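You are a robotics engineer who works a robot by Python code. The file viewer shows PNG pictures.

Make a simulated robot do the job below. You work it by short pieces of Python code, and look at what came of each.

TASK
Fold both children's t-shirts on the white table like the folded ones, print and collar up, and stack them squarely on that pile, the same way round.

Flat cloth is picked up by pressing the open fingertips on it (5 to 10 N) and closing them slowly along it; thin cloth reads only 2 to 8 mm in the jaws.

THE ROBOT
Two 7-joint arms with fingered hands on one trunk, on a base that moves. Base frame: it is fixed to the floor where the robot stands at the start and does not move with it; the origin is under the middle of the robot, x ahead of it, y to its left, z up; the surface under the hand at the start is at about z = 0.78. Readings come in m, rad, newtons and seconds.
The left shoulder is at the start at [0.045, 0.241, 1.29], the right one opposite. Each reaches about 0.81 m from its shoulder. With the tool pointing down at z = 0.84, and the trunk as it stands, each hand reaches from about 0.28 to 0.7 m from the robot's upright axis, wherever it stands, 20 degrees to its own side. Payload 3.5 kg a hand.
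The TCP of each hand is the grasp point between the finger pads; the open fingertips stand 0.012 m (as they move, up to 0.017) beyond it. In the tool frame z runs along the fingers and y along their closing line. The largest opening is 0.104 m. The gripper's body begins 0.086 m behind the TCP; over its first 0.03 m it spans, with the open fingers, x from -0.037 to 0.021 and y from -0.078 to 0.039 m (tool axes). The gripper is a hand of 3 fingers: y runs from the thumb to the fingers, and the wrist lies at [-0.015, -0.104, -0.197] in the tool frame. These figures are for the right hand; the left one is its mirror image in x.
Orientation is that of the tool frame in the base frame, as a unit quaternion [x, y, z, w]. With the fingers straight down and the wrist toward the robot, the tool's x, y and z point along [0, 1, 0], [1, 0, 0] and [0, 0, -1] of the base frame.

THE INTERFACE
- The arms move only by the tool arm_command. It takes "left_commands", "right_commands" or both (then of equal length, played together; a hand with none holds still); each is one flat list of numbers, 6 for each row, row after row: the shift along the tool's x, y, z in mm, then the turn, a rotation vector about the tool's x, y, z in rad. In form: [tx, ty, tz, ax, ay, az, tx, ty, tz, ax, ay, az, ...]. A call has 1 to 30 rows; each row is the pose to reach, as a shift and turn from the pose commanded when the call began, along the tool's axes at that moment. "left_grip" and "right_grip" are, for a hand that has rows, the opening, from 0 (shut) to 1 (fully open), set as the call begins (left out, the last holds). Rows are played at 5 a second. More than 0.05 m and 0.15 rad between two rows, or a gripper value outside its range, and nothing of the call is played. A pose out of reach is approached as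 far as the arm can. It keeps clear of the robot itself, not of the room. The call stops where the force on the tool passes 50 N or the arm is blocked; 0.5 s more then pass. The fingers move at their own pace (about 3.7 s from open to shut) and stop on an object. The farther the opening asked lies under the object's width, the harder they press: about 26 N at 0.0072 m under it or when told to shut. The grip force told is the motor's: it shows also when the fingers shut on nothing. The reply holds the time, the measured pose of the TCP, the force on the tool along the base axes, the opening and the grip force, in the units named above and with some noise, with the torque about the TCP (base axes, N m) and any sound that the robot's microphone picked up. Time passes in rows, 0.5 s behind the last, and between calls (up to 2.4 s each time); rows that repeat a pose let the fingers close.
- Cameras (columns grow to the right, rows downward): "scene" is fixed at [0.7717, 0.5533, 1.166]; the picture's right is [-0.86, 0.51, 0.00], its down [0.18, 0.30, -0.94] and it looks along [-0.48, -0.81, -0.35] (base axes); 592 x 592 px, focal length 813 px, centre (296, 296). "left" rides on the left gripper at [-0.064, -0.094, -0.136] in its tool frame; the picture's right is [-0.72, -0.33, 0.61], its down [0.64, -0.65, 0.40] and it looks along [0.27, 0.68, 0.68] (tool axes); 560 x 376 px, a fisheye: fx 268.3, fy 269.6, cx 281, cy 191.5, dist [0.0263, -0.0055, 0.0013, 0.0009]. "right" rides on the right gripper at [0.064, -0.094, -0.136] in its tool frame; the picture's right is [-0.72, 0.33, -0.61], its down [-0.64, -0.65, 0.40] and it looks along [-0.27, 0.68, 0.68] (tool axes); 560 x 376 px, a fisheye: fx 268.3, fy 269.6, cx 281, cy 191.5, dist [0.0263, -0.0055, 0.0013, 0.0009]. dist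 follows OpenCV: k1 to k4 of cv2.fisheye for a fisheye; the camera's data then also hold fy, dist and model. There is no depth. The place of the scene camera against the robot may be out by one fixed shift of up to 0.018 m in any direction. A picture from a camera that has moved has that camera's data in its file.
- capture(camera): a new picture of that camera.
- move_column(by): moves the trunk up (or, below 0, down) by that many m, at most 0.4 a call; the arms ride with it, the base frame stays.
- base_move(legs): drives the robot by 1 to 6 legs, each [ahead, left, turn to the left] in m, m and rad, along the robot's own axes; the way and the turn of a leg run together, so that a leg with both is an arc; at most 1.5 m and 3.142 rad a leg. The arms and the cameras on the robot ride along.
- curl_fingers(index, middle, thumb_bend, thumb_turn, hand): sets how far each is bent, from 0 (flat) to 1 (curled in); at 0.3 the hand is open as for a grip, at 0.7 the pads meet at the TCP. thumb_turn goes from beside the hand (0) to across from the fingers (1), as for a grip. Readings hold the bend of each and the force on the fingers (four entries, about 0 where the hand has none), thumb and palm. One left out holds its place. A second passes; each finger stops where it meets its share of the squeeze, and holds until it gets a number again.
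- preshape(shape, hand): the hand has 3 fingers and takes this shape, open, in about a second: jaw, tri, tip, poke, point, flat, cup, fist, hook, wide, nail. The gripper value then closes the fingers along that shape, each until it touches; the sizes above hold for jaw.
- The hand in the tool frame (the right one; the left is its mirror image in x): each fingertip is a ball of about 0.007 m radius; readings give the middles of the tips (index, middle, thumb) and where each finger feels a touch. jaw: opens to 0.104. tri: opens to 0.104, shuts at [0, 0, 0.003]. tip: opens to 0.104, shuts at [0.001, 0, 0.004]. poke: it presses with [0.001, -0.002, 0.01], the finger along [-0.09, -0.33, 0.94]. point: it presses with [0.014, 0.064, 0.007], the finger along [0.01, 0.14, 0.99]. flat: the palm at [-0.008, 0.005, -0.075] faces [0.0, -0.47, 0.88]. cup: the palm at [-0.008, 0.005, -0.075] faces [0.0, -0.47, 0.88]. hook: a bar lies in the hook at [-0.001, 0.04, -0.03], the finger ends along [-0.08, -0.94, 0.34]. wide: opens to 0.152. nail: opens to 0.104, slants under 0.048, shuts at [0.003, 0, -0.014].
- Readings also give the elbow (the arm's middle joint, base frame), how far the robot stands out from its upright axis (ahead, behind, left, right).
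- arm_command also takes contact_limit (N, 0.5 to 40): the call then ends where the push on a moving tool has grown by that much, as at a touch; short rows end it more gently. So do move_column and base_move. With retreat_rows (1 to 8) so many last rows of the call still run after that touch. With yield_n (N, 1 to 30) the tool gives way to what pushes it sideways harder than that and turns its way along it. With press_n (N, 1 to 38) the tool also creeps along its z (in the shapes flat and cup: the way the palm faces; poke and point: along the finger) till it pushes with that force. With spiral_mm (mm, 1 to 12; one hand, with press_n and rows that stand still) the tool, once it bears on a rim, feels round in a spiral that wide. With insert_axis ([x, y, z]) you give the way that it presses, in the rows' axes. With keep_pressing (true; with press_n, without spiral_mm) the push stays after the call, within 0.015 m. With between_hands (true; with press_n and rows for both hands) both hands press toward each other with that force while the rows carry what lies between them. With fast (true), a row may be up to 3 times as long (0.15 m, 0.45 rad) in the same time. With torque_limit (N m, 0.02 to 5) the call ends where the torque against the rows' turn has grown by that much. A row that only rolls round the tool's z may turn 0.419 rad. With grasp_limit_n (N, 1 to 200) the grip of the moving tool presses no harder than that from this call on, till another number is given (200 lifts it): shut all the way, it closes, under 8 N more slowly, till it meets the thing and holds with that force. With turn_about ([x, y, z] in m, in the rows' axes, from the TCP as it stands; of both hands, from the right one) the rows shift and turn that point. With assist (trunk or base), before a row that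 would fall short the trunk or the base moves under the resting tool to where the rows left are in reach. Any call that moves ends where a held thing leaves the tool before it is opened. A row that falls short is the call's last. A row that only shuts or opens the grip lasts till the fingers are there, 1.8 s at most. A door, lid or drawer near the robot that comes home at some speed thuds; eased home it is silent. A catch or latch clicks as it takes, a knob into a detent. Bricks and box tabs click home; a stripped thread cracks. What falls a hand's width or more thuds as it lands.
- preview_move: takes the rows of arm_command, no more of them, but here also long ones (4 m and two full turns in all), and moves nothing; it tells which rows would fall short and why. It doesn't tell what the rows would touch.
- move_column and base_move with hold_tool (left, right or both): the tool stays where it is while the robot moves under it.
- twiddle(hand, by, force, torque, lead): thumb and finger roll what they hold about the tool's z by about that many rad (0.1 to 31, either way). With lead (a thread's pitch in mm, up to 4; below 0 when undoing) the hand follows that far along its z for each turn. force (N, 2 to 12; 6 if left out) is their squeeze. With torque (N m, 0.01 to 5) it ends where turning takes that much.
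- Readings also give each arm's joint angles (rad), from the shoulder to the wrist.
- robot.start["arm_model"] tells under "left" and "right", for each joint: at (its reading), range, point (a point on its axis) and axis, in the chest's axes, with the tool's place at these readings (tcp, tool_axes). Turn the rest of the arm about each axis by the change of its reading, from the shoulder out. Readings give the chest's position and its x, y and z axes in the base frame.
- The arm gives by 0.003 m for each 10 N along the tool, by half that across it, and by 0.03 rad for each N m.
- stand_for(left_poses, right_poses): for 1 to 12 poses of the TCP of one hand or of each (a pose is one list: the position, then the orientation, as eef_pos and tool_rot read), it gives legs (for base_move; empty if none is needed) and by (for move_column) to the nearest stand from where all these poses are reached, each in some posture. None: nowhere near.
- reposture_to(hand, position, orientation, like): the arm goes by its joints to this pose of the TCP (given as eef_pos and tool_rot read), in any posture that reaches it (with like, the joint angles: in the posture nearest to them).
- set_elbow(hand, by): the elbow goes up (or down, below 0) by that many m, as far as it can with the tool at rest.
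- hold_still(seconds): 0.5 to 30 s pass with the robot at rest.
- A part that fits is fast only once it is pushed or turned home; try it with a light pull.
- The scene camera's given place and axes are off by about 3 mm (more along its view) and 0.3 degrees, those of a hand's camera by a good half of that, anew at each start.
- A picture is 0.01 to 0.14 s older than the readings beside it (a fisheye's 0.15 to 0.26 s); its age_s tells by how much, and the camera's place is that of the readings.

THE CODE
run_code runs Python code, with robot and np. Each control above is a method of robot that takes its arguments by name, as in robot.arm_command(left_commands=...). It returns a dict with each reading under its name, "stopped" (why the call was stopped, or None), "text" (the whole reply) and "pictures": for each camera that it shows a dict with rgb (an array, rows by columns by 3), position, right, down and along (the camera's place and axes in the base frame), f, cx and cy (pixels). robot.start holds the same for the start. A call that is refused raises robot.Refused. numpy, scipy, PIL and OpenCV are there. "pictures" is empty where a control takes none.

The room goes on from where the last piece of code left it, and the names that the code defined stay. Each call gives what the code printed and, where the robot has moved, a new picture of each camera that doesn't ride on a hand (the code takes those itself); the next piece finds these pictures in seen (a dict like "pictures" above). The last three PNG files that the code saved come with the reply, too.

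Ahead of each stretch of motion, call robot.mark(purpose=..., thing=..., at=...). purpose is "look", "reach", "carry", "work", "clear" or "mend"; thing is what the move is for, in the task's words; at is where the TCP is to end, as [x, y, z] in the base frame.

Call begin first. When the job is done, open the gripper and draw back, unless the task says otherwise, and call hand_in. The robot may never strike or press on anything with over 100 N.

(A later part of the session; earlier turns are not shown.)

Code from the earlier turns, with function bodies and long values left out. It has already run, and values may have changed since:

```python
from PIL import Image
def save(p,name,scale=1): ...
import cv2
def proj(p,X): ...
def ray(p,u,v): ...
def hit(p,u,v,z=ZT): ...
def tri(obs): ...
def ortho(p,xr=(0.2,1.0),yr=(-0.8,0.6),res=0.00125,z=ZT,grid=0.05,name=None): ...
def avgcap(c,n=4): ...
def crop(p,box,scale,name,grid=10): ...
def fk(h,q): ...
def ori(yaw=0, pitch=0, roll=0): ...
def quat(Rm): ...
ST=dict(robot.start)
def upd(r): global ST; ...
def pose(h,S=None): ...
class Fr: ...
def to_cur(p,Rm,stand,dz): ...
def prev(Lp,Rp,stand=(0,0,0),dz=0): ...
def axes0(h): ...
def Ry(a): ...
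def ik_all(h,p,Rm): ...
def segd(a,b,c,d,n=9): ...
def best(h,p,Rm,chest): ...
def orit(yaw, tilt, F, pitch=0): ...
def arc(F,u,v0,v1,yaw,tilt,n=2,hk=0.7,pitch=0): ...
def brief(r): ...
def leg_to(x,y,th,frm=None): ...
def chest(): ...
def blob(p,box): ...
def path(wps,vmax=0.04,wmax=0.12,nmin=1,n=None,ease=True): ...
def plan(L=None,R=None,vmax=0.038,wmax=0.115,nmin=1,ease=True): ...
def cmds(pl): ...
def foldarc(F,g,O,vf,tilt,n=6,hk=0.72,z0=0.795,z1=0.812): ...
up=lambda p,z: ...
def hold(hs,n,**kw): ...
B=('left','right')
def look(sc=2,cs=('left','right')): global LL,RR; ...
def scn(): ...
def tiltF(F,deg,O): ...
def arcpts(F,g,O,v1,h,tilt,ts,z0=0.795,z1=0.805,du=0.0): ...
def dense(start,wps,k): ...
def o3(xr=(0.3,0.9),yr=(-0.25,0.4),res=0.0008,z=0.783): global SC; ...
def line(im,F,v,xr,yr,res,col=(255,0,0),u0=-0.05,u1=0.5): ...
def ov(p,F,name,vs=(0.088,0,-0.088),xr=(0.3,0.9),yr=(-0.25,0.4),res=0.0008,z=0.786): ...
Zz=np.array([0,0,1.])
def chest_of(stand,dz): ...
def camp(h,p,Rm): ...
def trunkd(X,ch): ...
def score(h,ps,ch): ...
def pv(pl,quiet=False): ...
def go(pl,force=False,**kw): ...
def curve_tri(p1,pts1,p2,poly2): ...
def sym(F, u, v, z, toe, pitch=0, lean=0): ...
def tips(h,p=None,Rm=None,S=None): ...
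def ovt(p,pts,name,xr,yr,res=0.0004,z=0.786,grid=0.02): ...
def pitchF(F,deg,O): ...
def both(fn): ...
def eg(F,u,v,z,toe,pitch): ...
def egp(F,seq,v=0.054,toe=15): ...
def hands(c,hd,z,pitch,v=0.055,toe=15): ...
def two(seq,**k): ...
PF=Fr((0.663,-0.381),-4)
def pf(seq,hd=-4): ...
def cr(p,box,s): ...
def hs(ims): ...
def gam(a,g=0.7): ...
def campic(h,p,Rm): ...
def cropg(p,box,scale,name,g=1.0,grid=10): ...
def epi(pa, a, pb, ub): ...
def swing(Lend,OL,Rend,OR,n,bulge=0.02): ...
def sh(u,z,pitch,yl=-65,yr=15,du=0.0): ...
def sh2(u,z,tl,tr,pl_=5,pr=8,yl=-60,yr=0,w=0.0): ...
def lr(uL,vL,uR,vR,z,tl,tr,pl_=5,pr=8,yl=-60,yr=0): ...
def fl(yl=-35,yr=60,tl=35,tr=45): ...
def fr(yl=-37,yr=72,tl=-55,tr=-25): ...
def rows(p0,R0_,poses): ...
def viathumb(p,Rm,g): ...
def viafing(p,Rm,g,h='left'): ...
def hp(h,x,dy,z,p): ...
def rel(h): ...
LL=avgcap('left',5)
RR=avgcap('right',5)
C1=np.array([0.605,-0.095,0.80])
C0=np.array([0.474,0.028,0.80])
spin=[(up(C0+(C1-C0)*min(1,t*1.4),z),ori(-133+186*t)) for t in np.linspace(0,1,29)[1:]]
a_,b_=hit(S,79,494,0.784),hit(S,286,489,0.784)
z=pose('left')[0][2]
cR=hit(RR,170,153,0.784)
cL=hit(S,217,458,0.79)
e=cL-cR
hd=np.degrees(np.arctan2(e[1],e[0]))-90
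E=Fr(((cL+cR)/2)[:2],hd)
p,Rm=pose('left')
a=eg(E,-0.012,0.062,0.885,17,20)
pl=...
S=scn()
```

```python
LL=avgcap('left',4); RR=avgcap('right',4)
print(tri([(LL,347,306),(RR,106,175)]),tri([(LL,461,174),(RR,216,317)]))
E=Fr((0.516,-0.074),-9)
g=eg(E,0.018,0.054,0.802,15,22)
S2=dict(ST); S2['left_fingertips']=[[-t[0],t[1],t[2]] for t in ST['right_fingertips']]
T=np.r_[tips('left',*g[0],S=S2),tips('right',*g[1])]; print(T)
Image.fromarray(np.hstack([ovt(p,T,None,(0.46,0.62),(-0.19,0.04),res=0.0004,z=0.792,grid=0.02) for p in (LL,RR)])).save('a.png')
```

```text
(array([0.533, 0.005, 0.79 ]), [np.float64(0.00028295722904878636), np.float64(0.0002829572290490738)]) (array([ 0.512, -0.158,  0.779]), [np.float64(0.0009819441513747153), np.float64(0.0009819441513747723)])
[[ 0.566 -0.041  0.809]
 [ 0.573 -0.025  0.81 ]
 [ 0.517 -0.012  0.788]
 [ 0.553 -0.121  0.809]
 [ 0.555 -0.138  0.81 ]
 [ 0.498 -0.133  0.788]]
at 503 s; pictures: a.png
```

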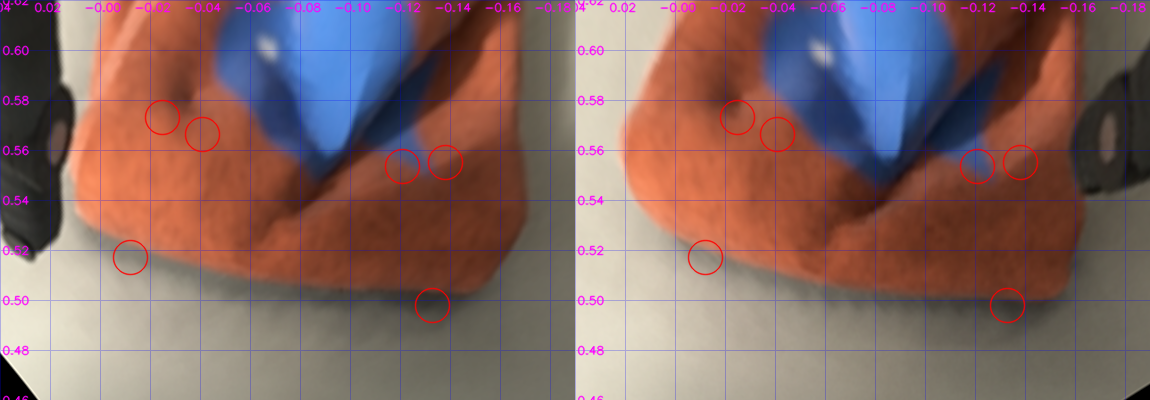

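```python
E=Fr((0.515,-0.075),-9)
a=eg(E,0.003,0.056,0.85,15,22); b=eg(E,0.009,0.054,0.822,15,22)
pl=plan(L=[a[0],b[0]],R=[a[1],b[1]],nmin=9)
q=egp(E,[(0.010,0.812,22),(0.012,0.804,22),(0.018,0.802,22)])
r=go({h:pl[h]+q[h] for h in B},left_grip=0.45,right_grip=0.45)
r=go(egp(E,[(0.018+0.0005*i,0.802-0.00045*i,22) for i in range(1,10)]),left_grip=0,right_grip=0)
look(); S=scn(); cropg(S,(0,300,300,530),4,'s.png',g=0.8)
```

```text
t 508.4 stopped: None
  L [ 0.54  -0.025  0.804] F [-1.3, -0.1, 4.8] w 0.0469 g 0.0 ff [0.0, 0.0, 0.0, 0.1, 5.3, 0.0] q [ 1.03  0.9  -1.39  2.12  0.03 -0.92  1.27] el [0.294, 0.317, 0.993]
  R [ 0.523 -0.131  0.804] F [-0.8, 0.7, 4.5] w 0.0464 g 0.0 ff [0.1, 0.1, 0.1, 0.1, 4.5, 0.0] q [ 0.98  0.26 -1.39  1.88 -0.16 -1.43  1.3 ] el [0.289, -0.434, 0.922]
  base [0.0112, -0.1213, -0.079] chest [0.0772, -0.1257, 1.1333] [0.9782, -0.0782, -0.1922]
t 510.7 stopped: None
  L [ 0.547 -0.026  0.8  ] F [0.9, -1.2, 6.0] w 0.0 g 18.2 ff [0.0, 0.0, 0.1, 0.0, 0.6, 0.0] q [ 1.02  0.88 -1.38  2.09 -0.01 -0.91  1.27] el [0.294, 0.314, 0.989]
  R [ 0.529 -0.132  0.799] F [0.0, 1.0, 5.9] w 0.0003 g 26.5 ff [0.0, 0.1, 0.1, 0.0, 1.9, 0.0] q [ 0.99  0.26 -1.4   1.85 -0.15 -1.4   1.31] el [0.291, -0.435, 0.924]
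  base [0.0112, -0.1213, -0.079] chest [0.0774, -0.1259, 1.1331] [0.9782, -0.0783, -0.1925]
at 512 s; pictures: scene, l.png, r.png, s.png
```

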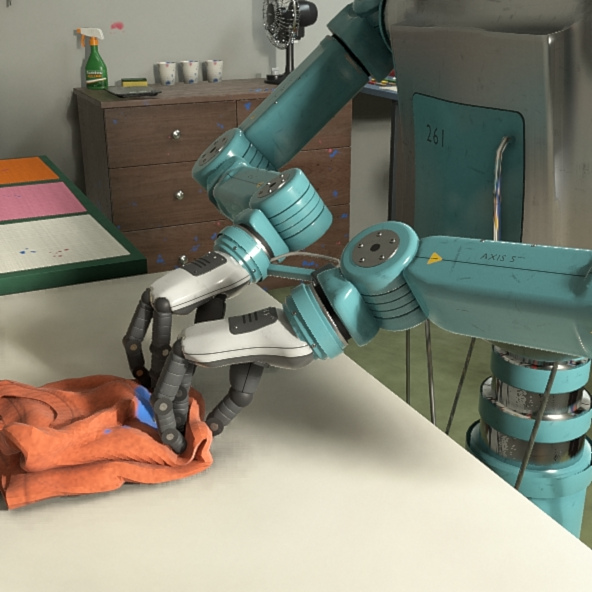

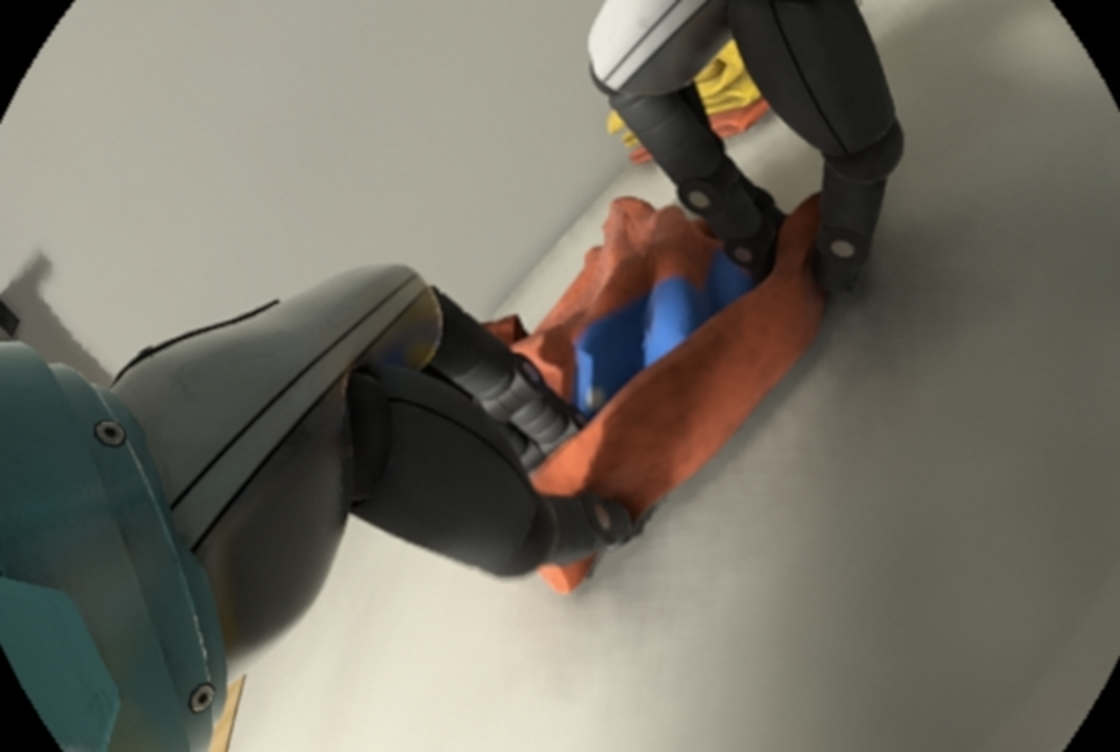

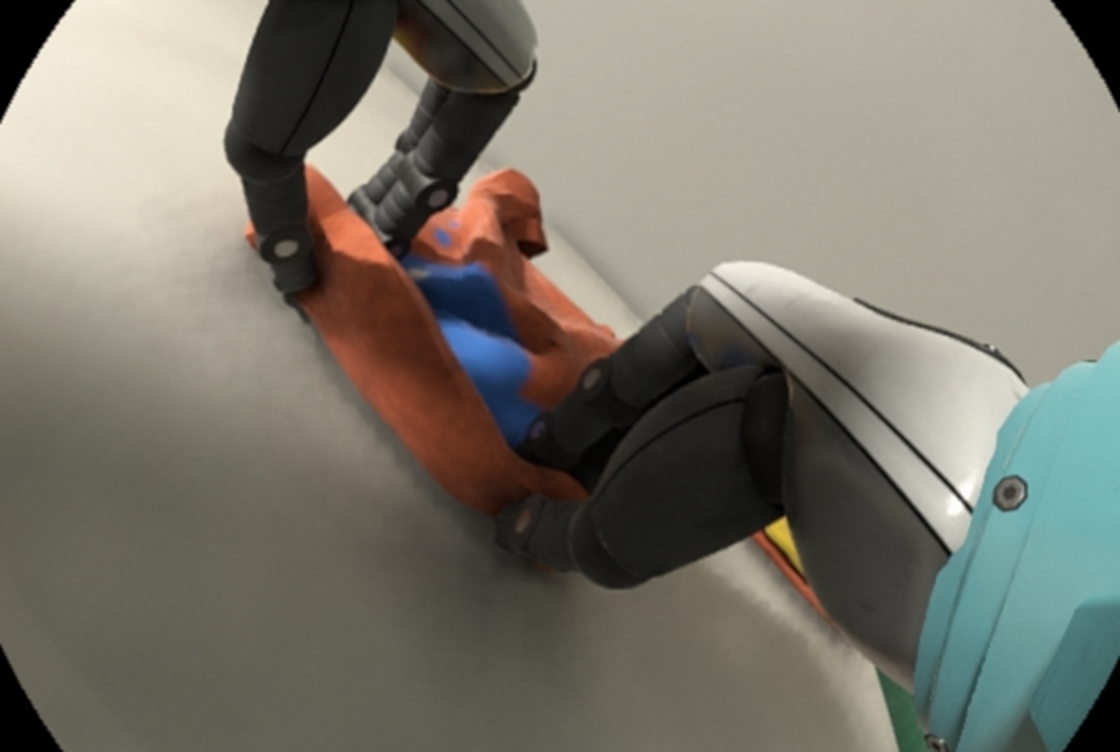

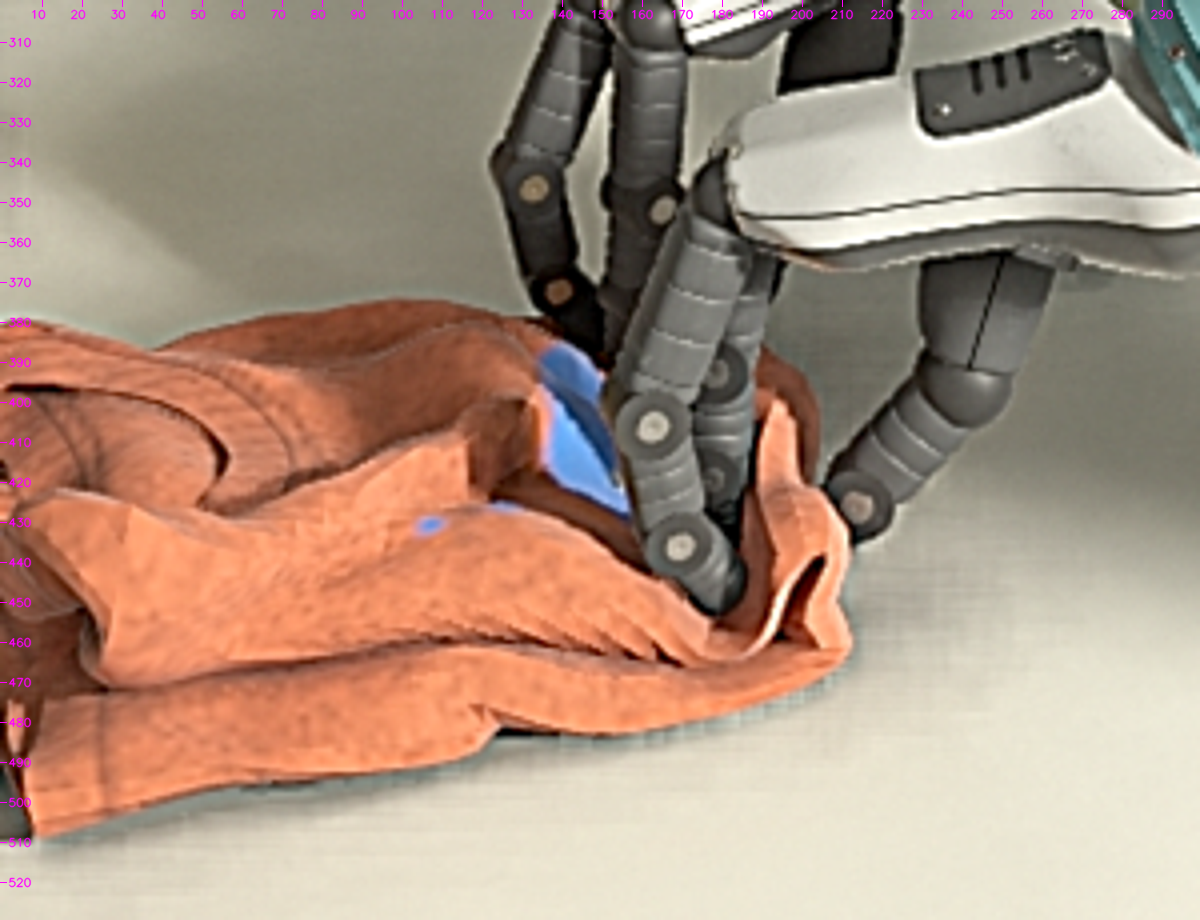

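```python
ch=chest_of((0.055,-0.335,-4),0.16)
print([[round(score(h,[w_[i]],ch),2) for h,w_ in zip(B,pf([(0.12,.016,1.105,32),(0.19,.011,1.085,35),(0.205,.01,1.05,35),(0.02,0,0.865,24)]))] for i in range(4)])
robot.mark(purpose='carry',thing='folded orange t-shirt, to the pile',at=PF(0.019,0.054,0.865).tolist())
Lw,Rw=two([(E(0.026,0)[:2],-9,0.83,22),(E(0.05,0)[:2],-9,0.90,24),(E(0.085,0)[:2],-8,0.99,27),((0.615,-0.11),-5,1.10,31)],v=0.0555)
pl=plan(L=Lw,R=Rw,vmax=0.02); print(len(pl['left']))
r=go(pl)
look(); S=scn(); cropg(S,(0,100,300,500),3,'s.png',g=0.8)
```

```text
[[np.float64(0.85), np.float64(0.78)], [np.float64(0.47), np.float64(0.44)], [np.float64(0.35), np.float64(0.32)], [np.float64(0.75), np.float64(0.74)]]
19
t 516.7 stopped: None
  L [ 0.621 -0.055  1.095] F [0.4, -0.6, -1.1] w 0.0 g 26.0 ff [0.1, 0.0, 0.0, 0.0, 0.0, 0.1] q [ 1.68  0.74 -1.18  2.04  0.67 -1.24  1.04] el [0.371, 0.277, 1.121]
  R [ 0.612 -0.166  1.096] F [0.4, 0.9, -1.0] w 0.0 g 25.7 ff [0.1, 0.0, 0.0, 0.0, 0.0, 0.1] q [ 1.5   0.26 -0.98  1.87  0.38 -1.53  0.94] el [0.365, -0.443, 1.066]
  base [0.0112, -0.1213, -0.079] chest [0.0782, -0.1257, 1.1329] [0.978, -0.0782, -0.1934]
at 517 s; pictures: scene, l.png, r.png, s.png
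```

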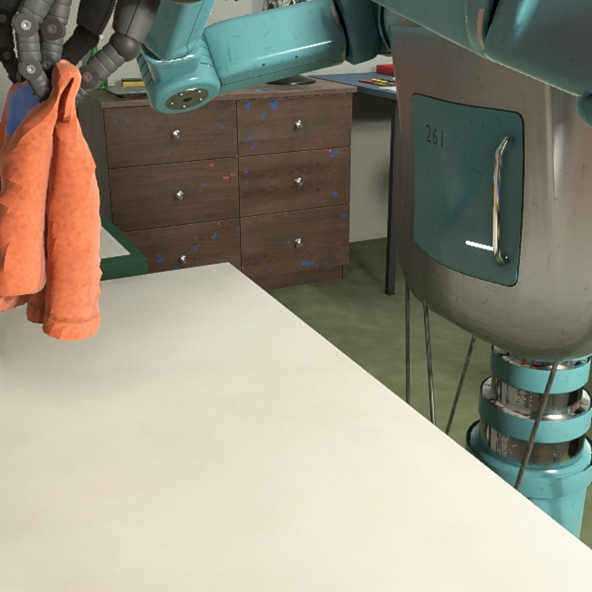

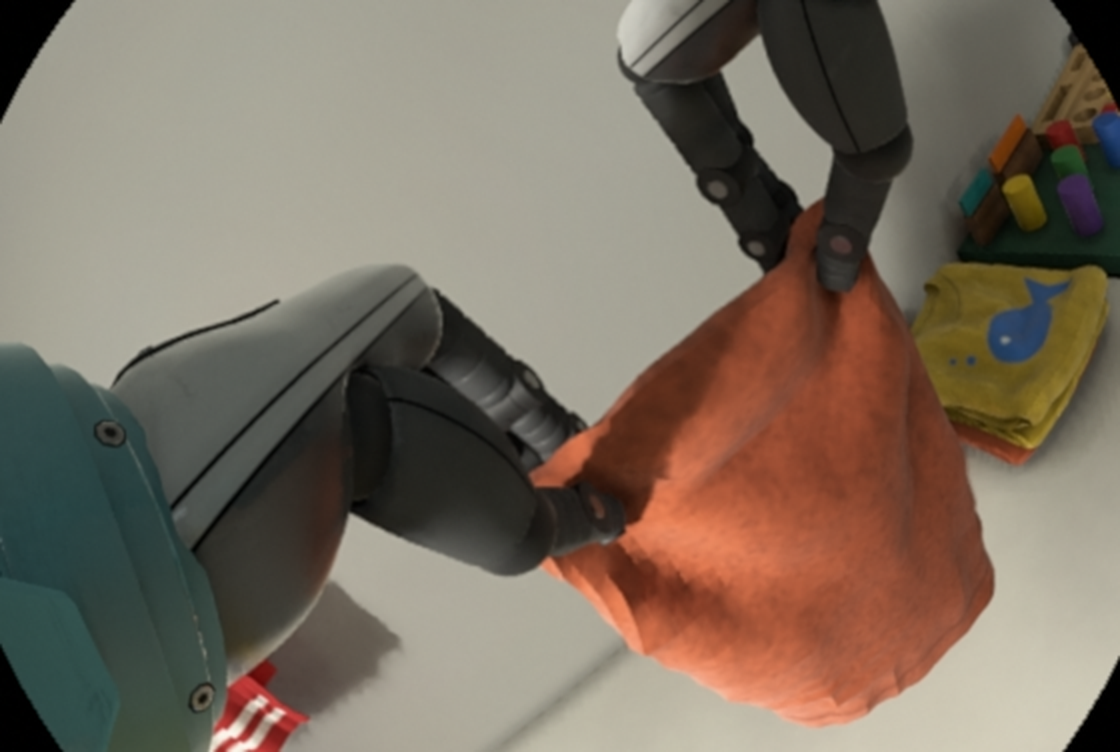

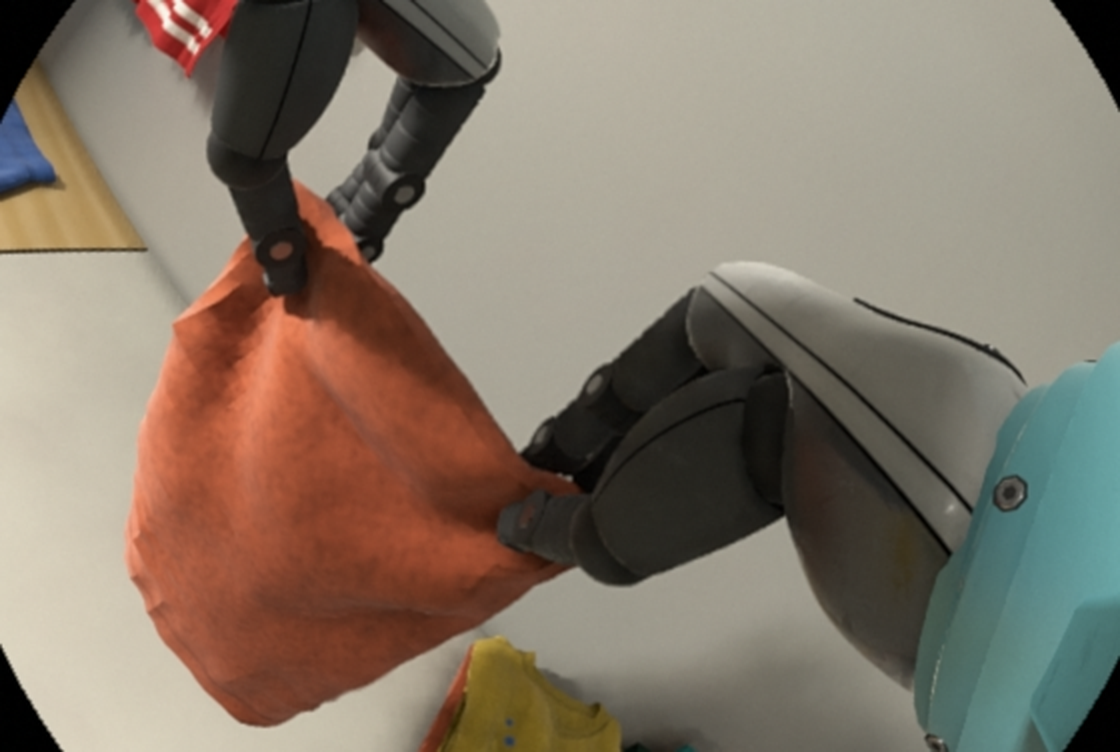

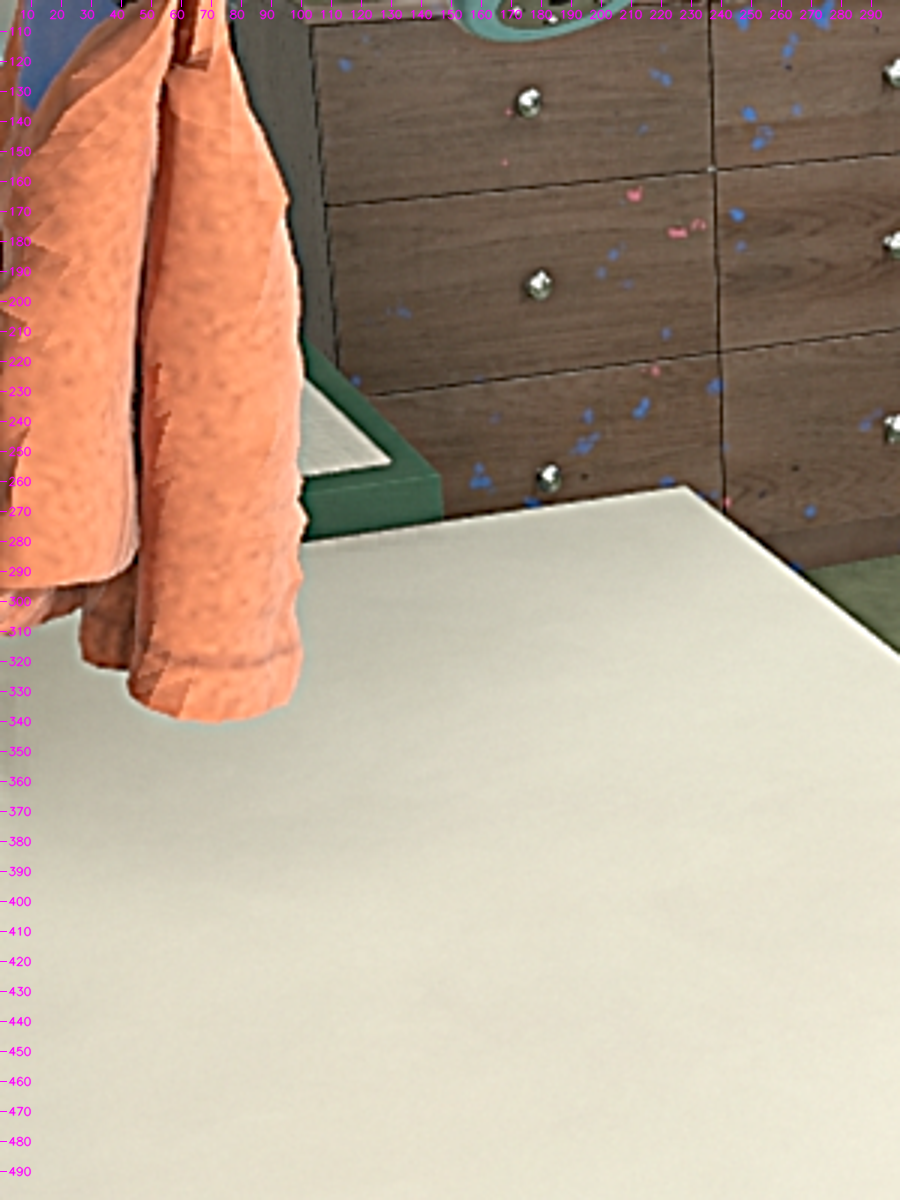

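```python
LL=avgcap('left',4); RR=avgcap('right',4)
cropg(LL,(300,180,510,376),5,'l.png',g=0.9); cropg(RR,(50,140,260,376),4,'r.png',g=0.9)
for nm,obs in [('hemL',[(LL,415,362),(RR,63,270)]),('hemR',[(LL,497,290),(RR,133,362)]),('mid',[(LL,452,345),(RR,77,305)])]: print(nm,tri(obs))
for (u,v,y) in [(70,340,-0.045),(45,330,-0.035),(40,290,-0.04),(0,310,-0.06),(30,318,-0.08)]:
    d=ray(S,u,v); print((u,v),S['position']+d*(y-S['position'][1])/d[1])
print(tri([(S,72,340),(RR,63,270),(LL,415,362)]))
```

```text
hemL (array([ 0.614, -0.046,  0.908]), [np.float64(0.00031724575322726795), np.float64(0.0003172457532270696)])
hemR (array([ 0.614, -0.165,  0.867]), [np.float64(0.0014942315728800142), np.float64(0.0014942315728799682)])
mid (array([ 0.598, -0.082,  0.904]), [np.float64(0.0012428578085693944), np.float64(0.0012428578085694779)])
(70, 340) [ 0.64  -0.045  0.901]
(45, 330) [ 0.661 -0.035  0.918]
(40, 290) [ 0.66  -0.04   0.949]
(0, 310) [ 0.688 -0.06   0.931]
(30, 318) [ 0.662 -0.08   0.912]
(array([ 0.628, -0.045,  0.894]), [np.float64(0.011234452389066075), np.float64(0.006774104692365773), np.float64(0.0049728500653135705)])
at 517 s; pictures: l.png, r.png
```

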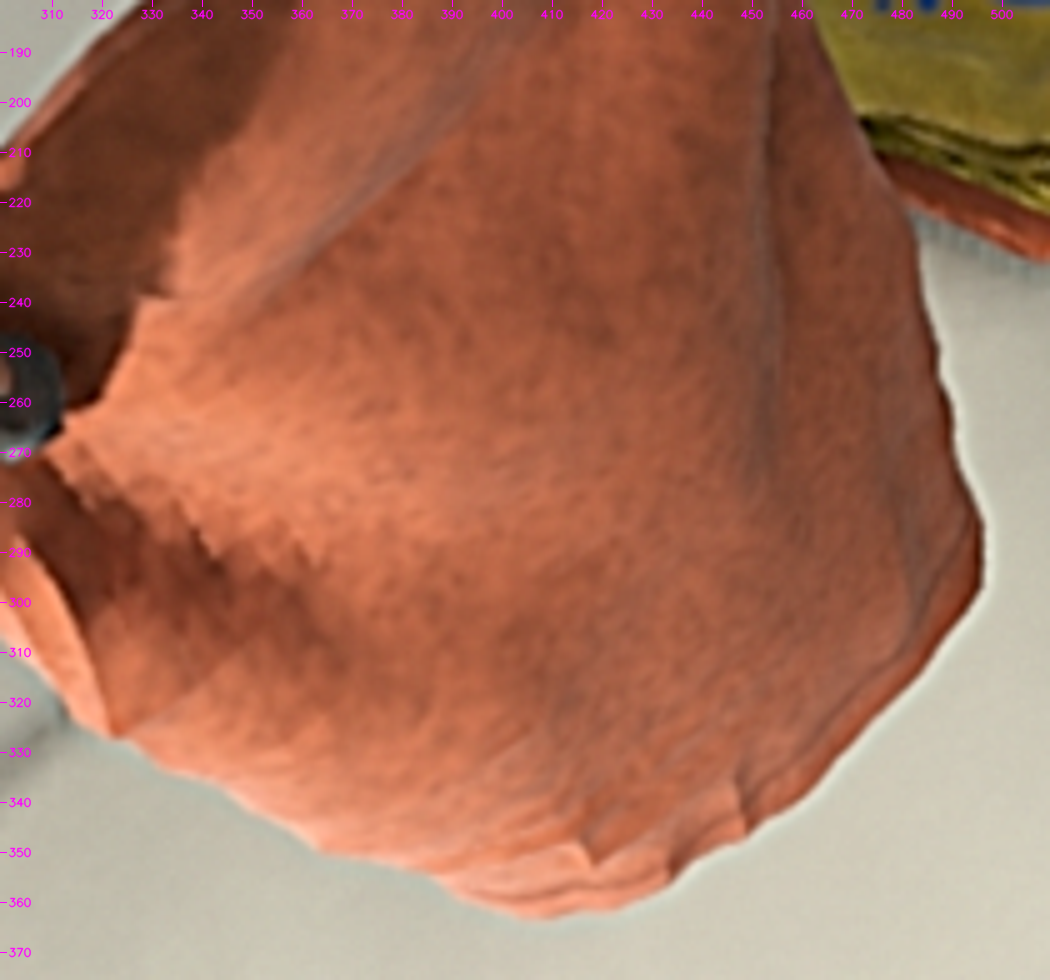

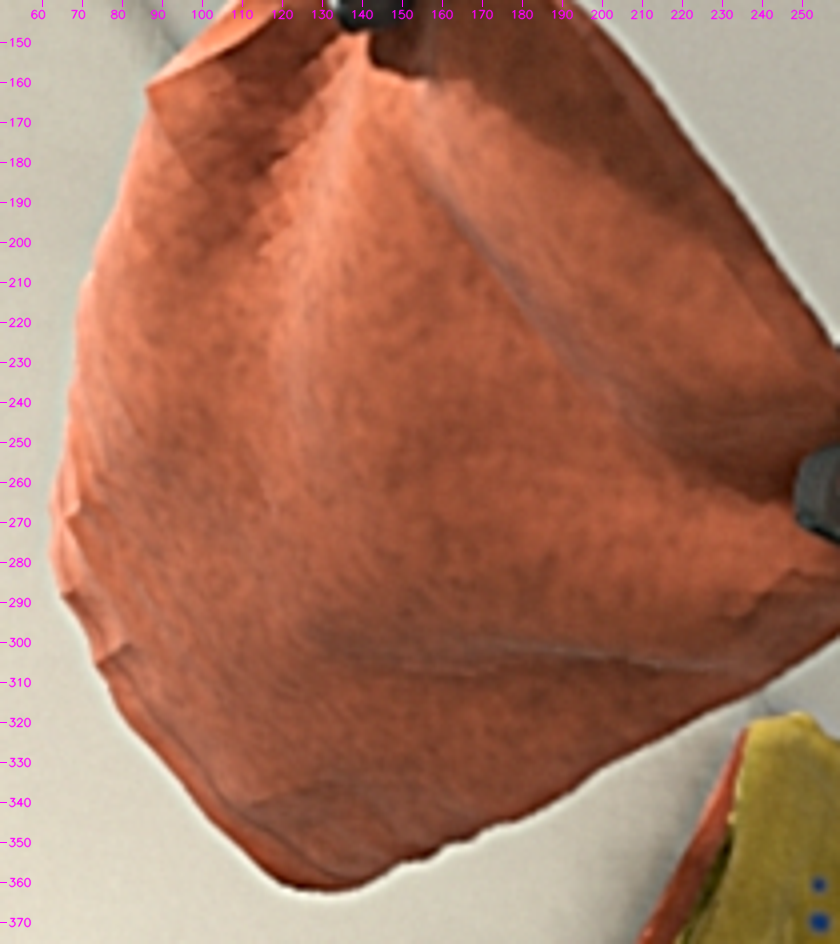

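```python
r=upd(robot.base_move(legs=[leg_to(0.055,-0.335,-4)])); brief(r)
look(); S=scn(); cropg(S,(0,60,300,360),4,'s.png',g=0.8)
```

```text
t 519.5 stopped: None
  L [ 0.664 -0.265  1.095] F [0.7, -0.6, -0.7] w 0.0 g 26.0 ff [0.0, 0.0, 0.0, 0.0, 0.1, 0.0] q [ 1.68  0.74 -1.18  2.04  0.67 -1.24  1.04] el [0.412, 0.065, 1.121]
  R [ 0.655 -0.376  1.096] F [1.1, 0.4, -0.6] w 0.0 g 25.8 ff [0.1, 0.0, 0.1, 0.0, 0.1, 0.0] q [ 1.5   0.26 -0.98  1.87  0.38 -1.53  0.94] el [0.41, -0.655, 1.066]
  base [0.0531, -0.3344, -0.072] chest [0.1214, -0.3394, 1.1329] [0.9785, -0.0721, -0.1934]
at 520 s; pictures: scene, l.png, r.png, s.png
```

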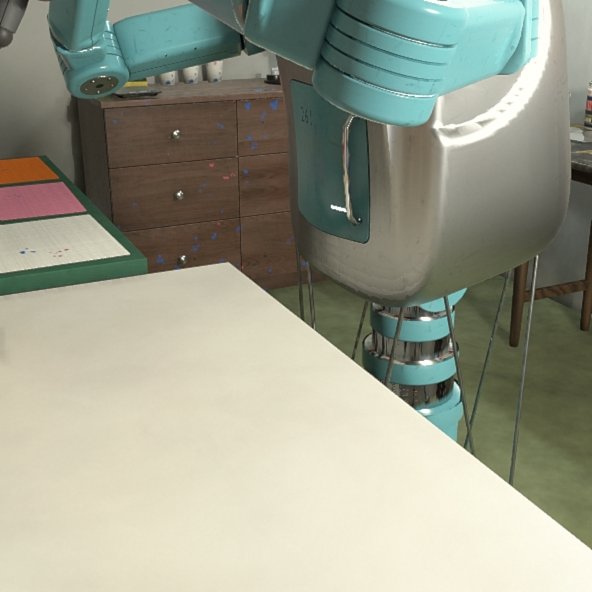

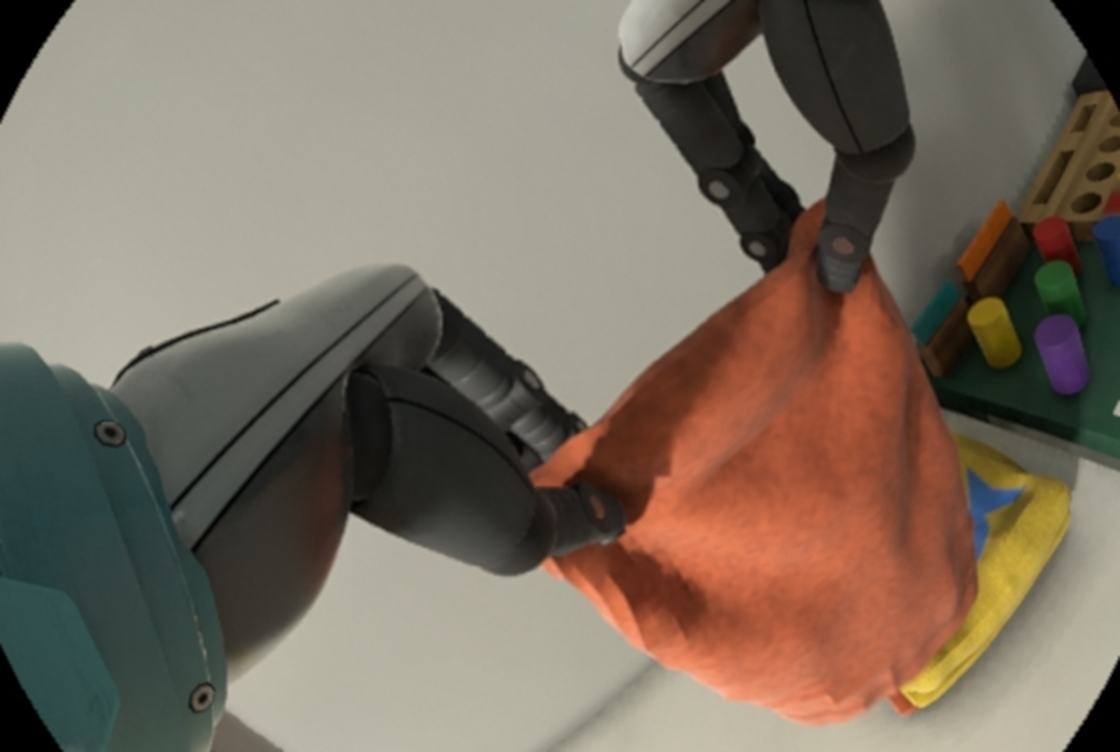

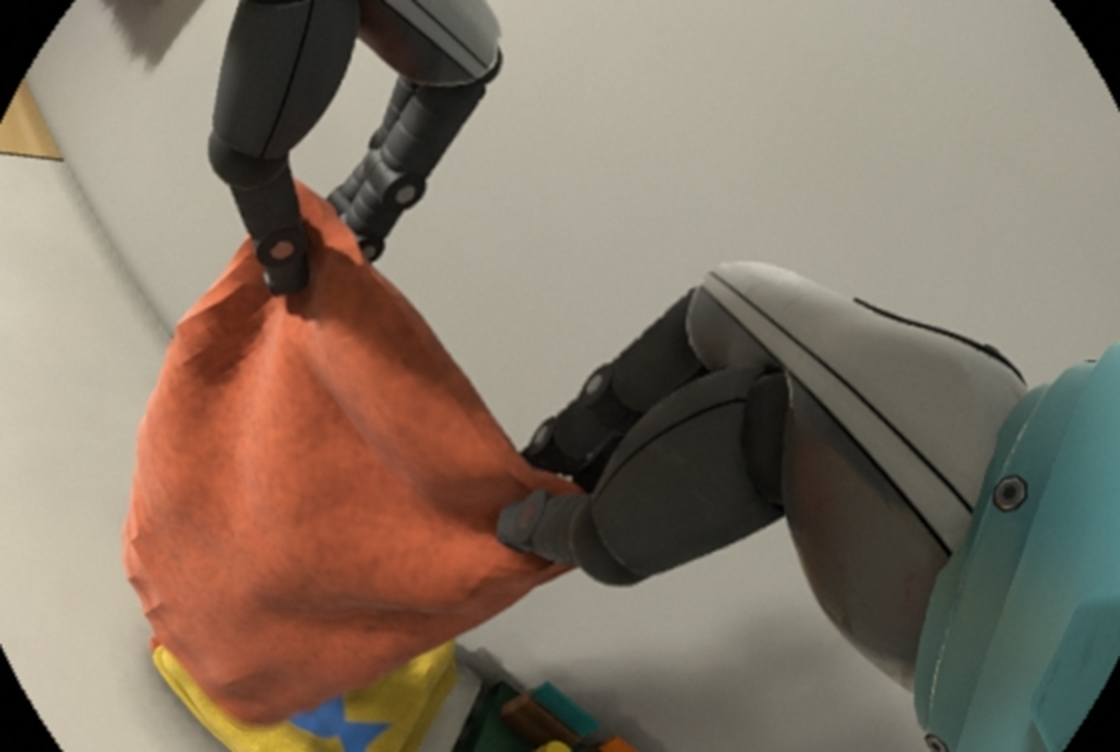

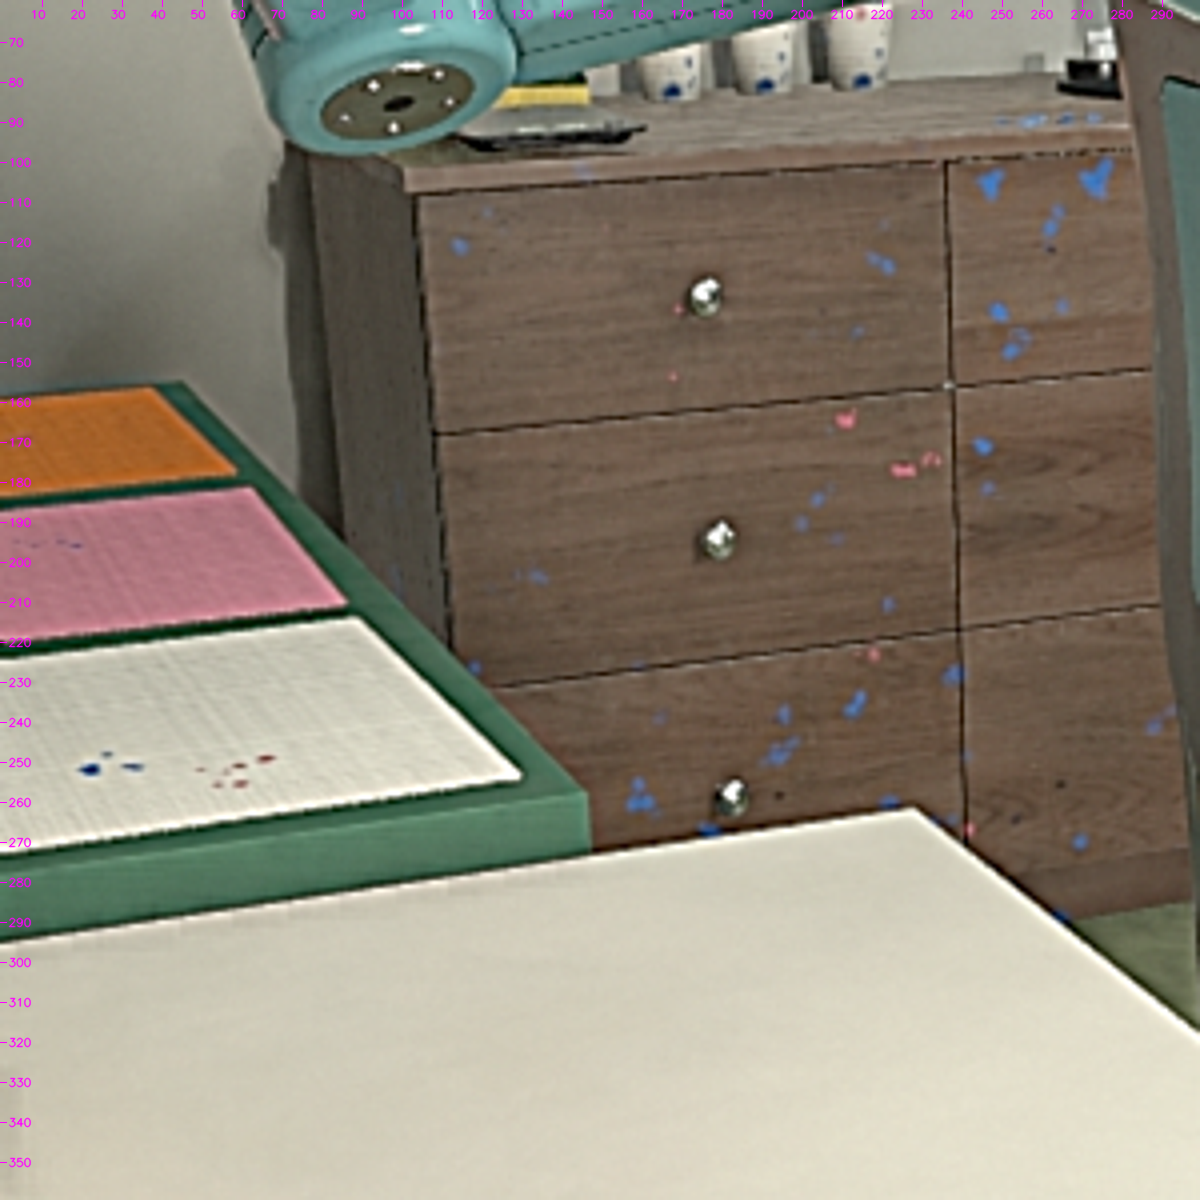

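```python
LL=avgcap('left',4); RR=avgcap('right',4)
print(PF(0,0.089),PF(0,-0.089),PF(0.215,0.089),PF(0.215,-0.089))
print(hit(LL,453,357,0.80),hit(LL,453,357,0.81),tri([(LL,453,357),(RR,76,320)]),tri([(LL,460,353),(RR,78,327)]),hit(LL,535,248,0.835))
ims=[]
for p in (LL,RR):
    im=ortho(p,xr=(0.6,0.96),yr=(-0.55,-0.22),res=0.0006,z=0.825,grid=0.05)
    pts=np.array([[( -0.22-X[1])/0.0006,(0.96-X[0])/0.0006] for X in (PF(0,0.089),PF(0,-0.089),PF(0.215,-0.089),PF(0.215,0.089))]).astype(np.int32)
    cv2.polylines(im,[pts],True,(255,0,0),1); ims.append(im)
Image.fromarray(np.hstack(ims)).save('a.png')
```

```text
[ 0.669 -0.292  0.78 ] [ 0.657 -0.47   0.78 ] [ 0.884 -0.307  0.78 ] [ 0.871 -0.485  0.78 ]
[ 0.682 -0.288  0.8  ] [ 0.677 -0.288  0.81 ] (array([ 0.684, -0.289,  0.796]), [np.float64(0.0005581861390297328), np.float64(0.0005581861390297634)]) (array([ 0.676, -0.298,  0.803]), [np.float64(6.133441285904106e-05), np.float64(6.133441285918573e-05)]) [ 0.654 -0.458  0.835]
at 521 s; pictures: a.png
```

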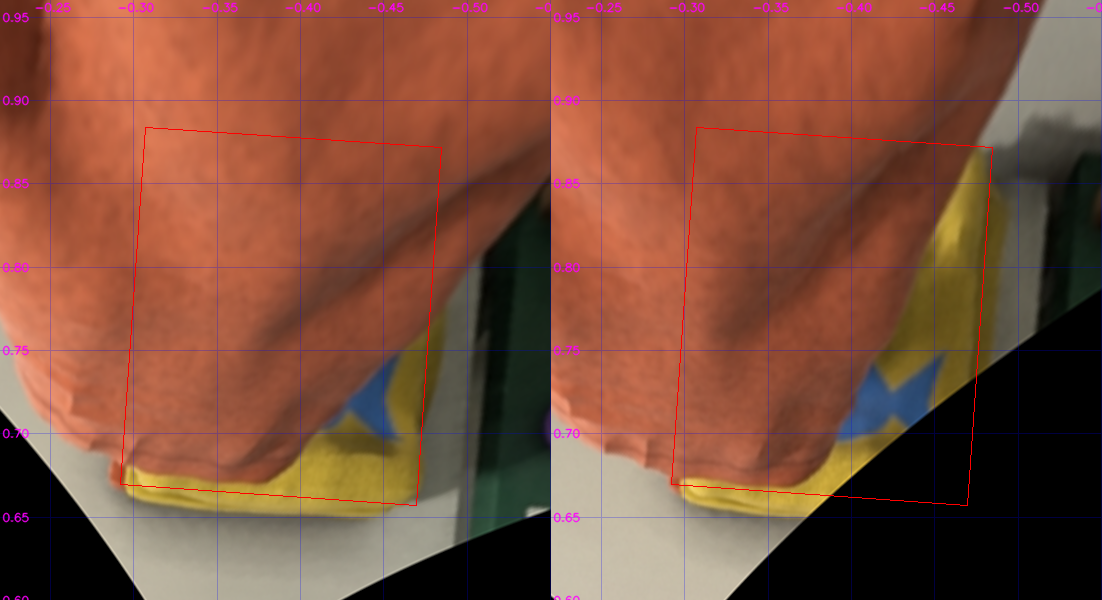

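```python
Lw,Rw=two([(PF(u,v)[:2],-4,z,p) for u,v,z,p in [(0.11,0.012,1.095,32),(0.185,0.002,1.078,35),(0.205,0.0,1.048,35),(0.197,0.0,1.024,35),(0.162,0.0,1.010,34),(0.12,0.0,0.988,32)]],v=0.0555)
pl=plan(L=Lw,R=Rw,vmax=0.015); print(len(pl['left']))
r=go(pl)
look()
```

```text
27
t 526.9 stopped: None
  L [ 0.786 -0.335  0.988] F [1.3, -0.9, 0.0] w 0.0 g 25.8 ff [0.0, 0.1, 0.0, 0.0, 0.0, 0.0] q [ 1.48  0.39 -1.24  1.42  0.37 -0.88  0.98] el [0.445, -0.033, 1.059]
  R [ 0.779 -0.446  0.988] F [1.1, 0.7, -0.4] w 0.0 g 26.3 ff [0.1, 0.0, 0.0, 0.0, 0.0, 0.0] q [ 1.31  0.31 -0.95  1.42  0.31 -0.94  0.73] el [0.389, -0.671, 1.016]
  base [0.0531, -0.3348, -0.072] chest [0.1212, -0.3401, 1.1337] [0.9786, -0.072, -0.1927]
at 527 s; pictures: scene, l.png, r.png
```

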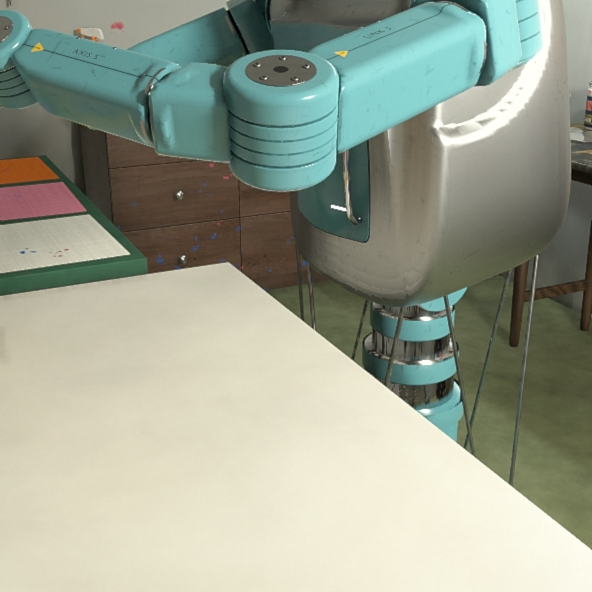

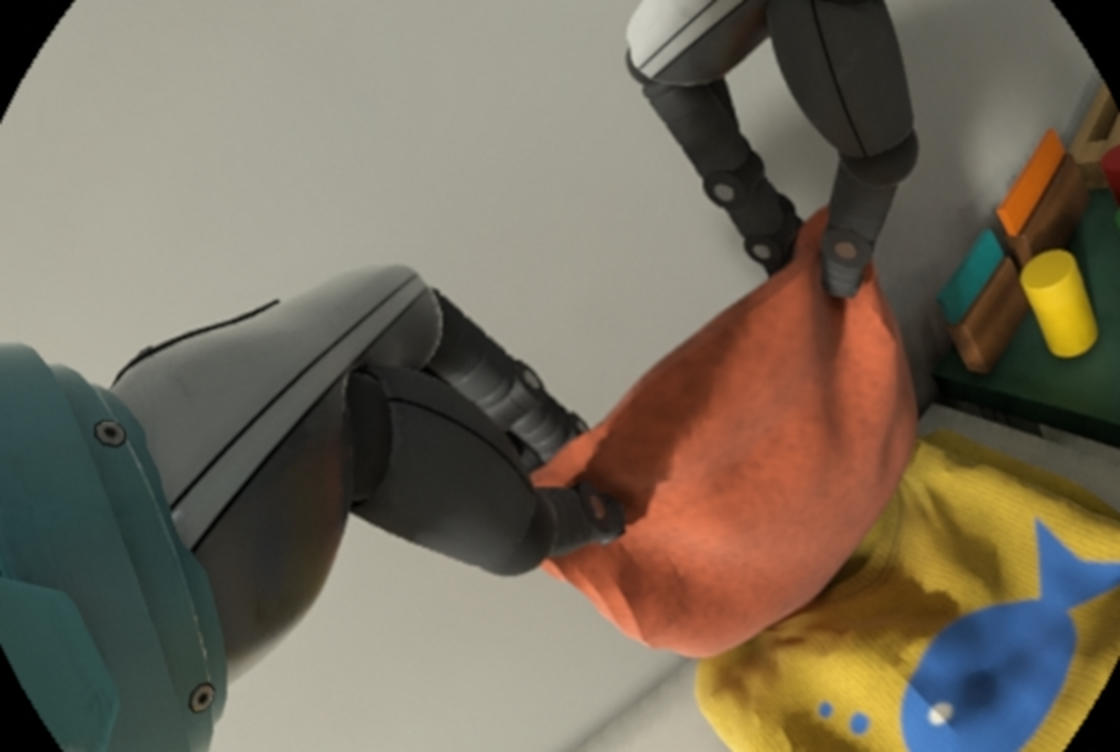

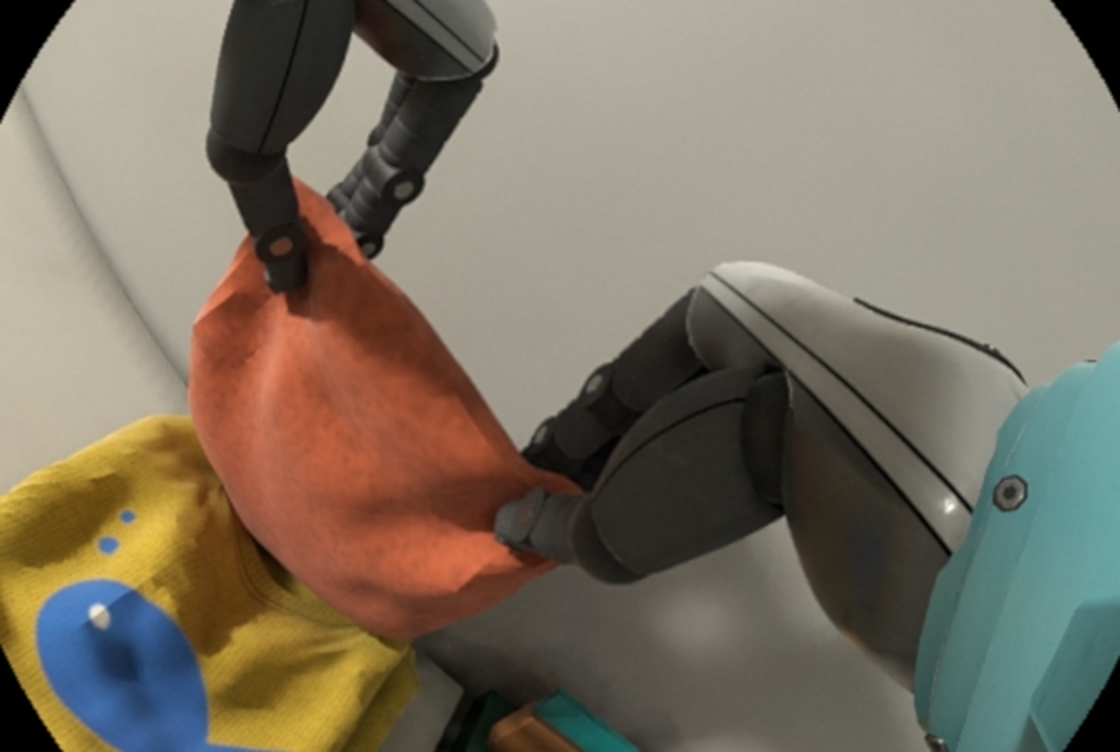

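```python
Lw,Rw=two([(PF(u,v)[:2],-4,z,p) for u,v,z,p in [(0.08,0.0,0.958,30),(0.05,0.0,0.924,28),(0.031,0.0,0.89,27),(0.025,0.0,0.866,27)]],v=0.0555)
pl=plan(L=Lw,R=Rw,vmax=0.013); print(len(pl['left']))
r=go(pl)
look()
```

```text
15
t 530.8 stopped: None
  L [ 0.692 -0.327  0.867] F [0.9, -0.7, 0.4] w 0.0 g 25.8 ff [0.1, 0.0, 0.0, 0.0, 0.1, 0.0] q [ 1.23  0.51 -1.32  1.74  0.13 -1.01  1.19] el [0.41, 0.002, 0.994]
  R [ 0.684 -0.437  0.866] F [0.7, 0.6, -0.5] w 0.0 g 26.0 ff [0.0, 0.1, 0.1, 0.0, 0.1, 0.0] q [ 1.    0.42 -1.01  1.74  0.1  -1.03  0.9 ] el [0.332, -0.698, 0.943]
  base [0.0531, -0.3348, -0.072] chest [0.1216, -0.34, 1.1328] [0.9784, -0.072, -0.1935]
at 531 s; pictures: scene, l.png, r.png
```

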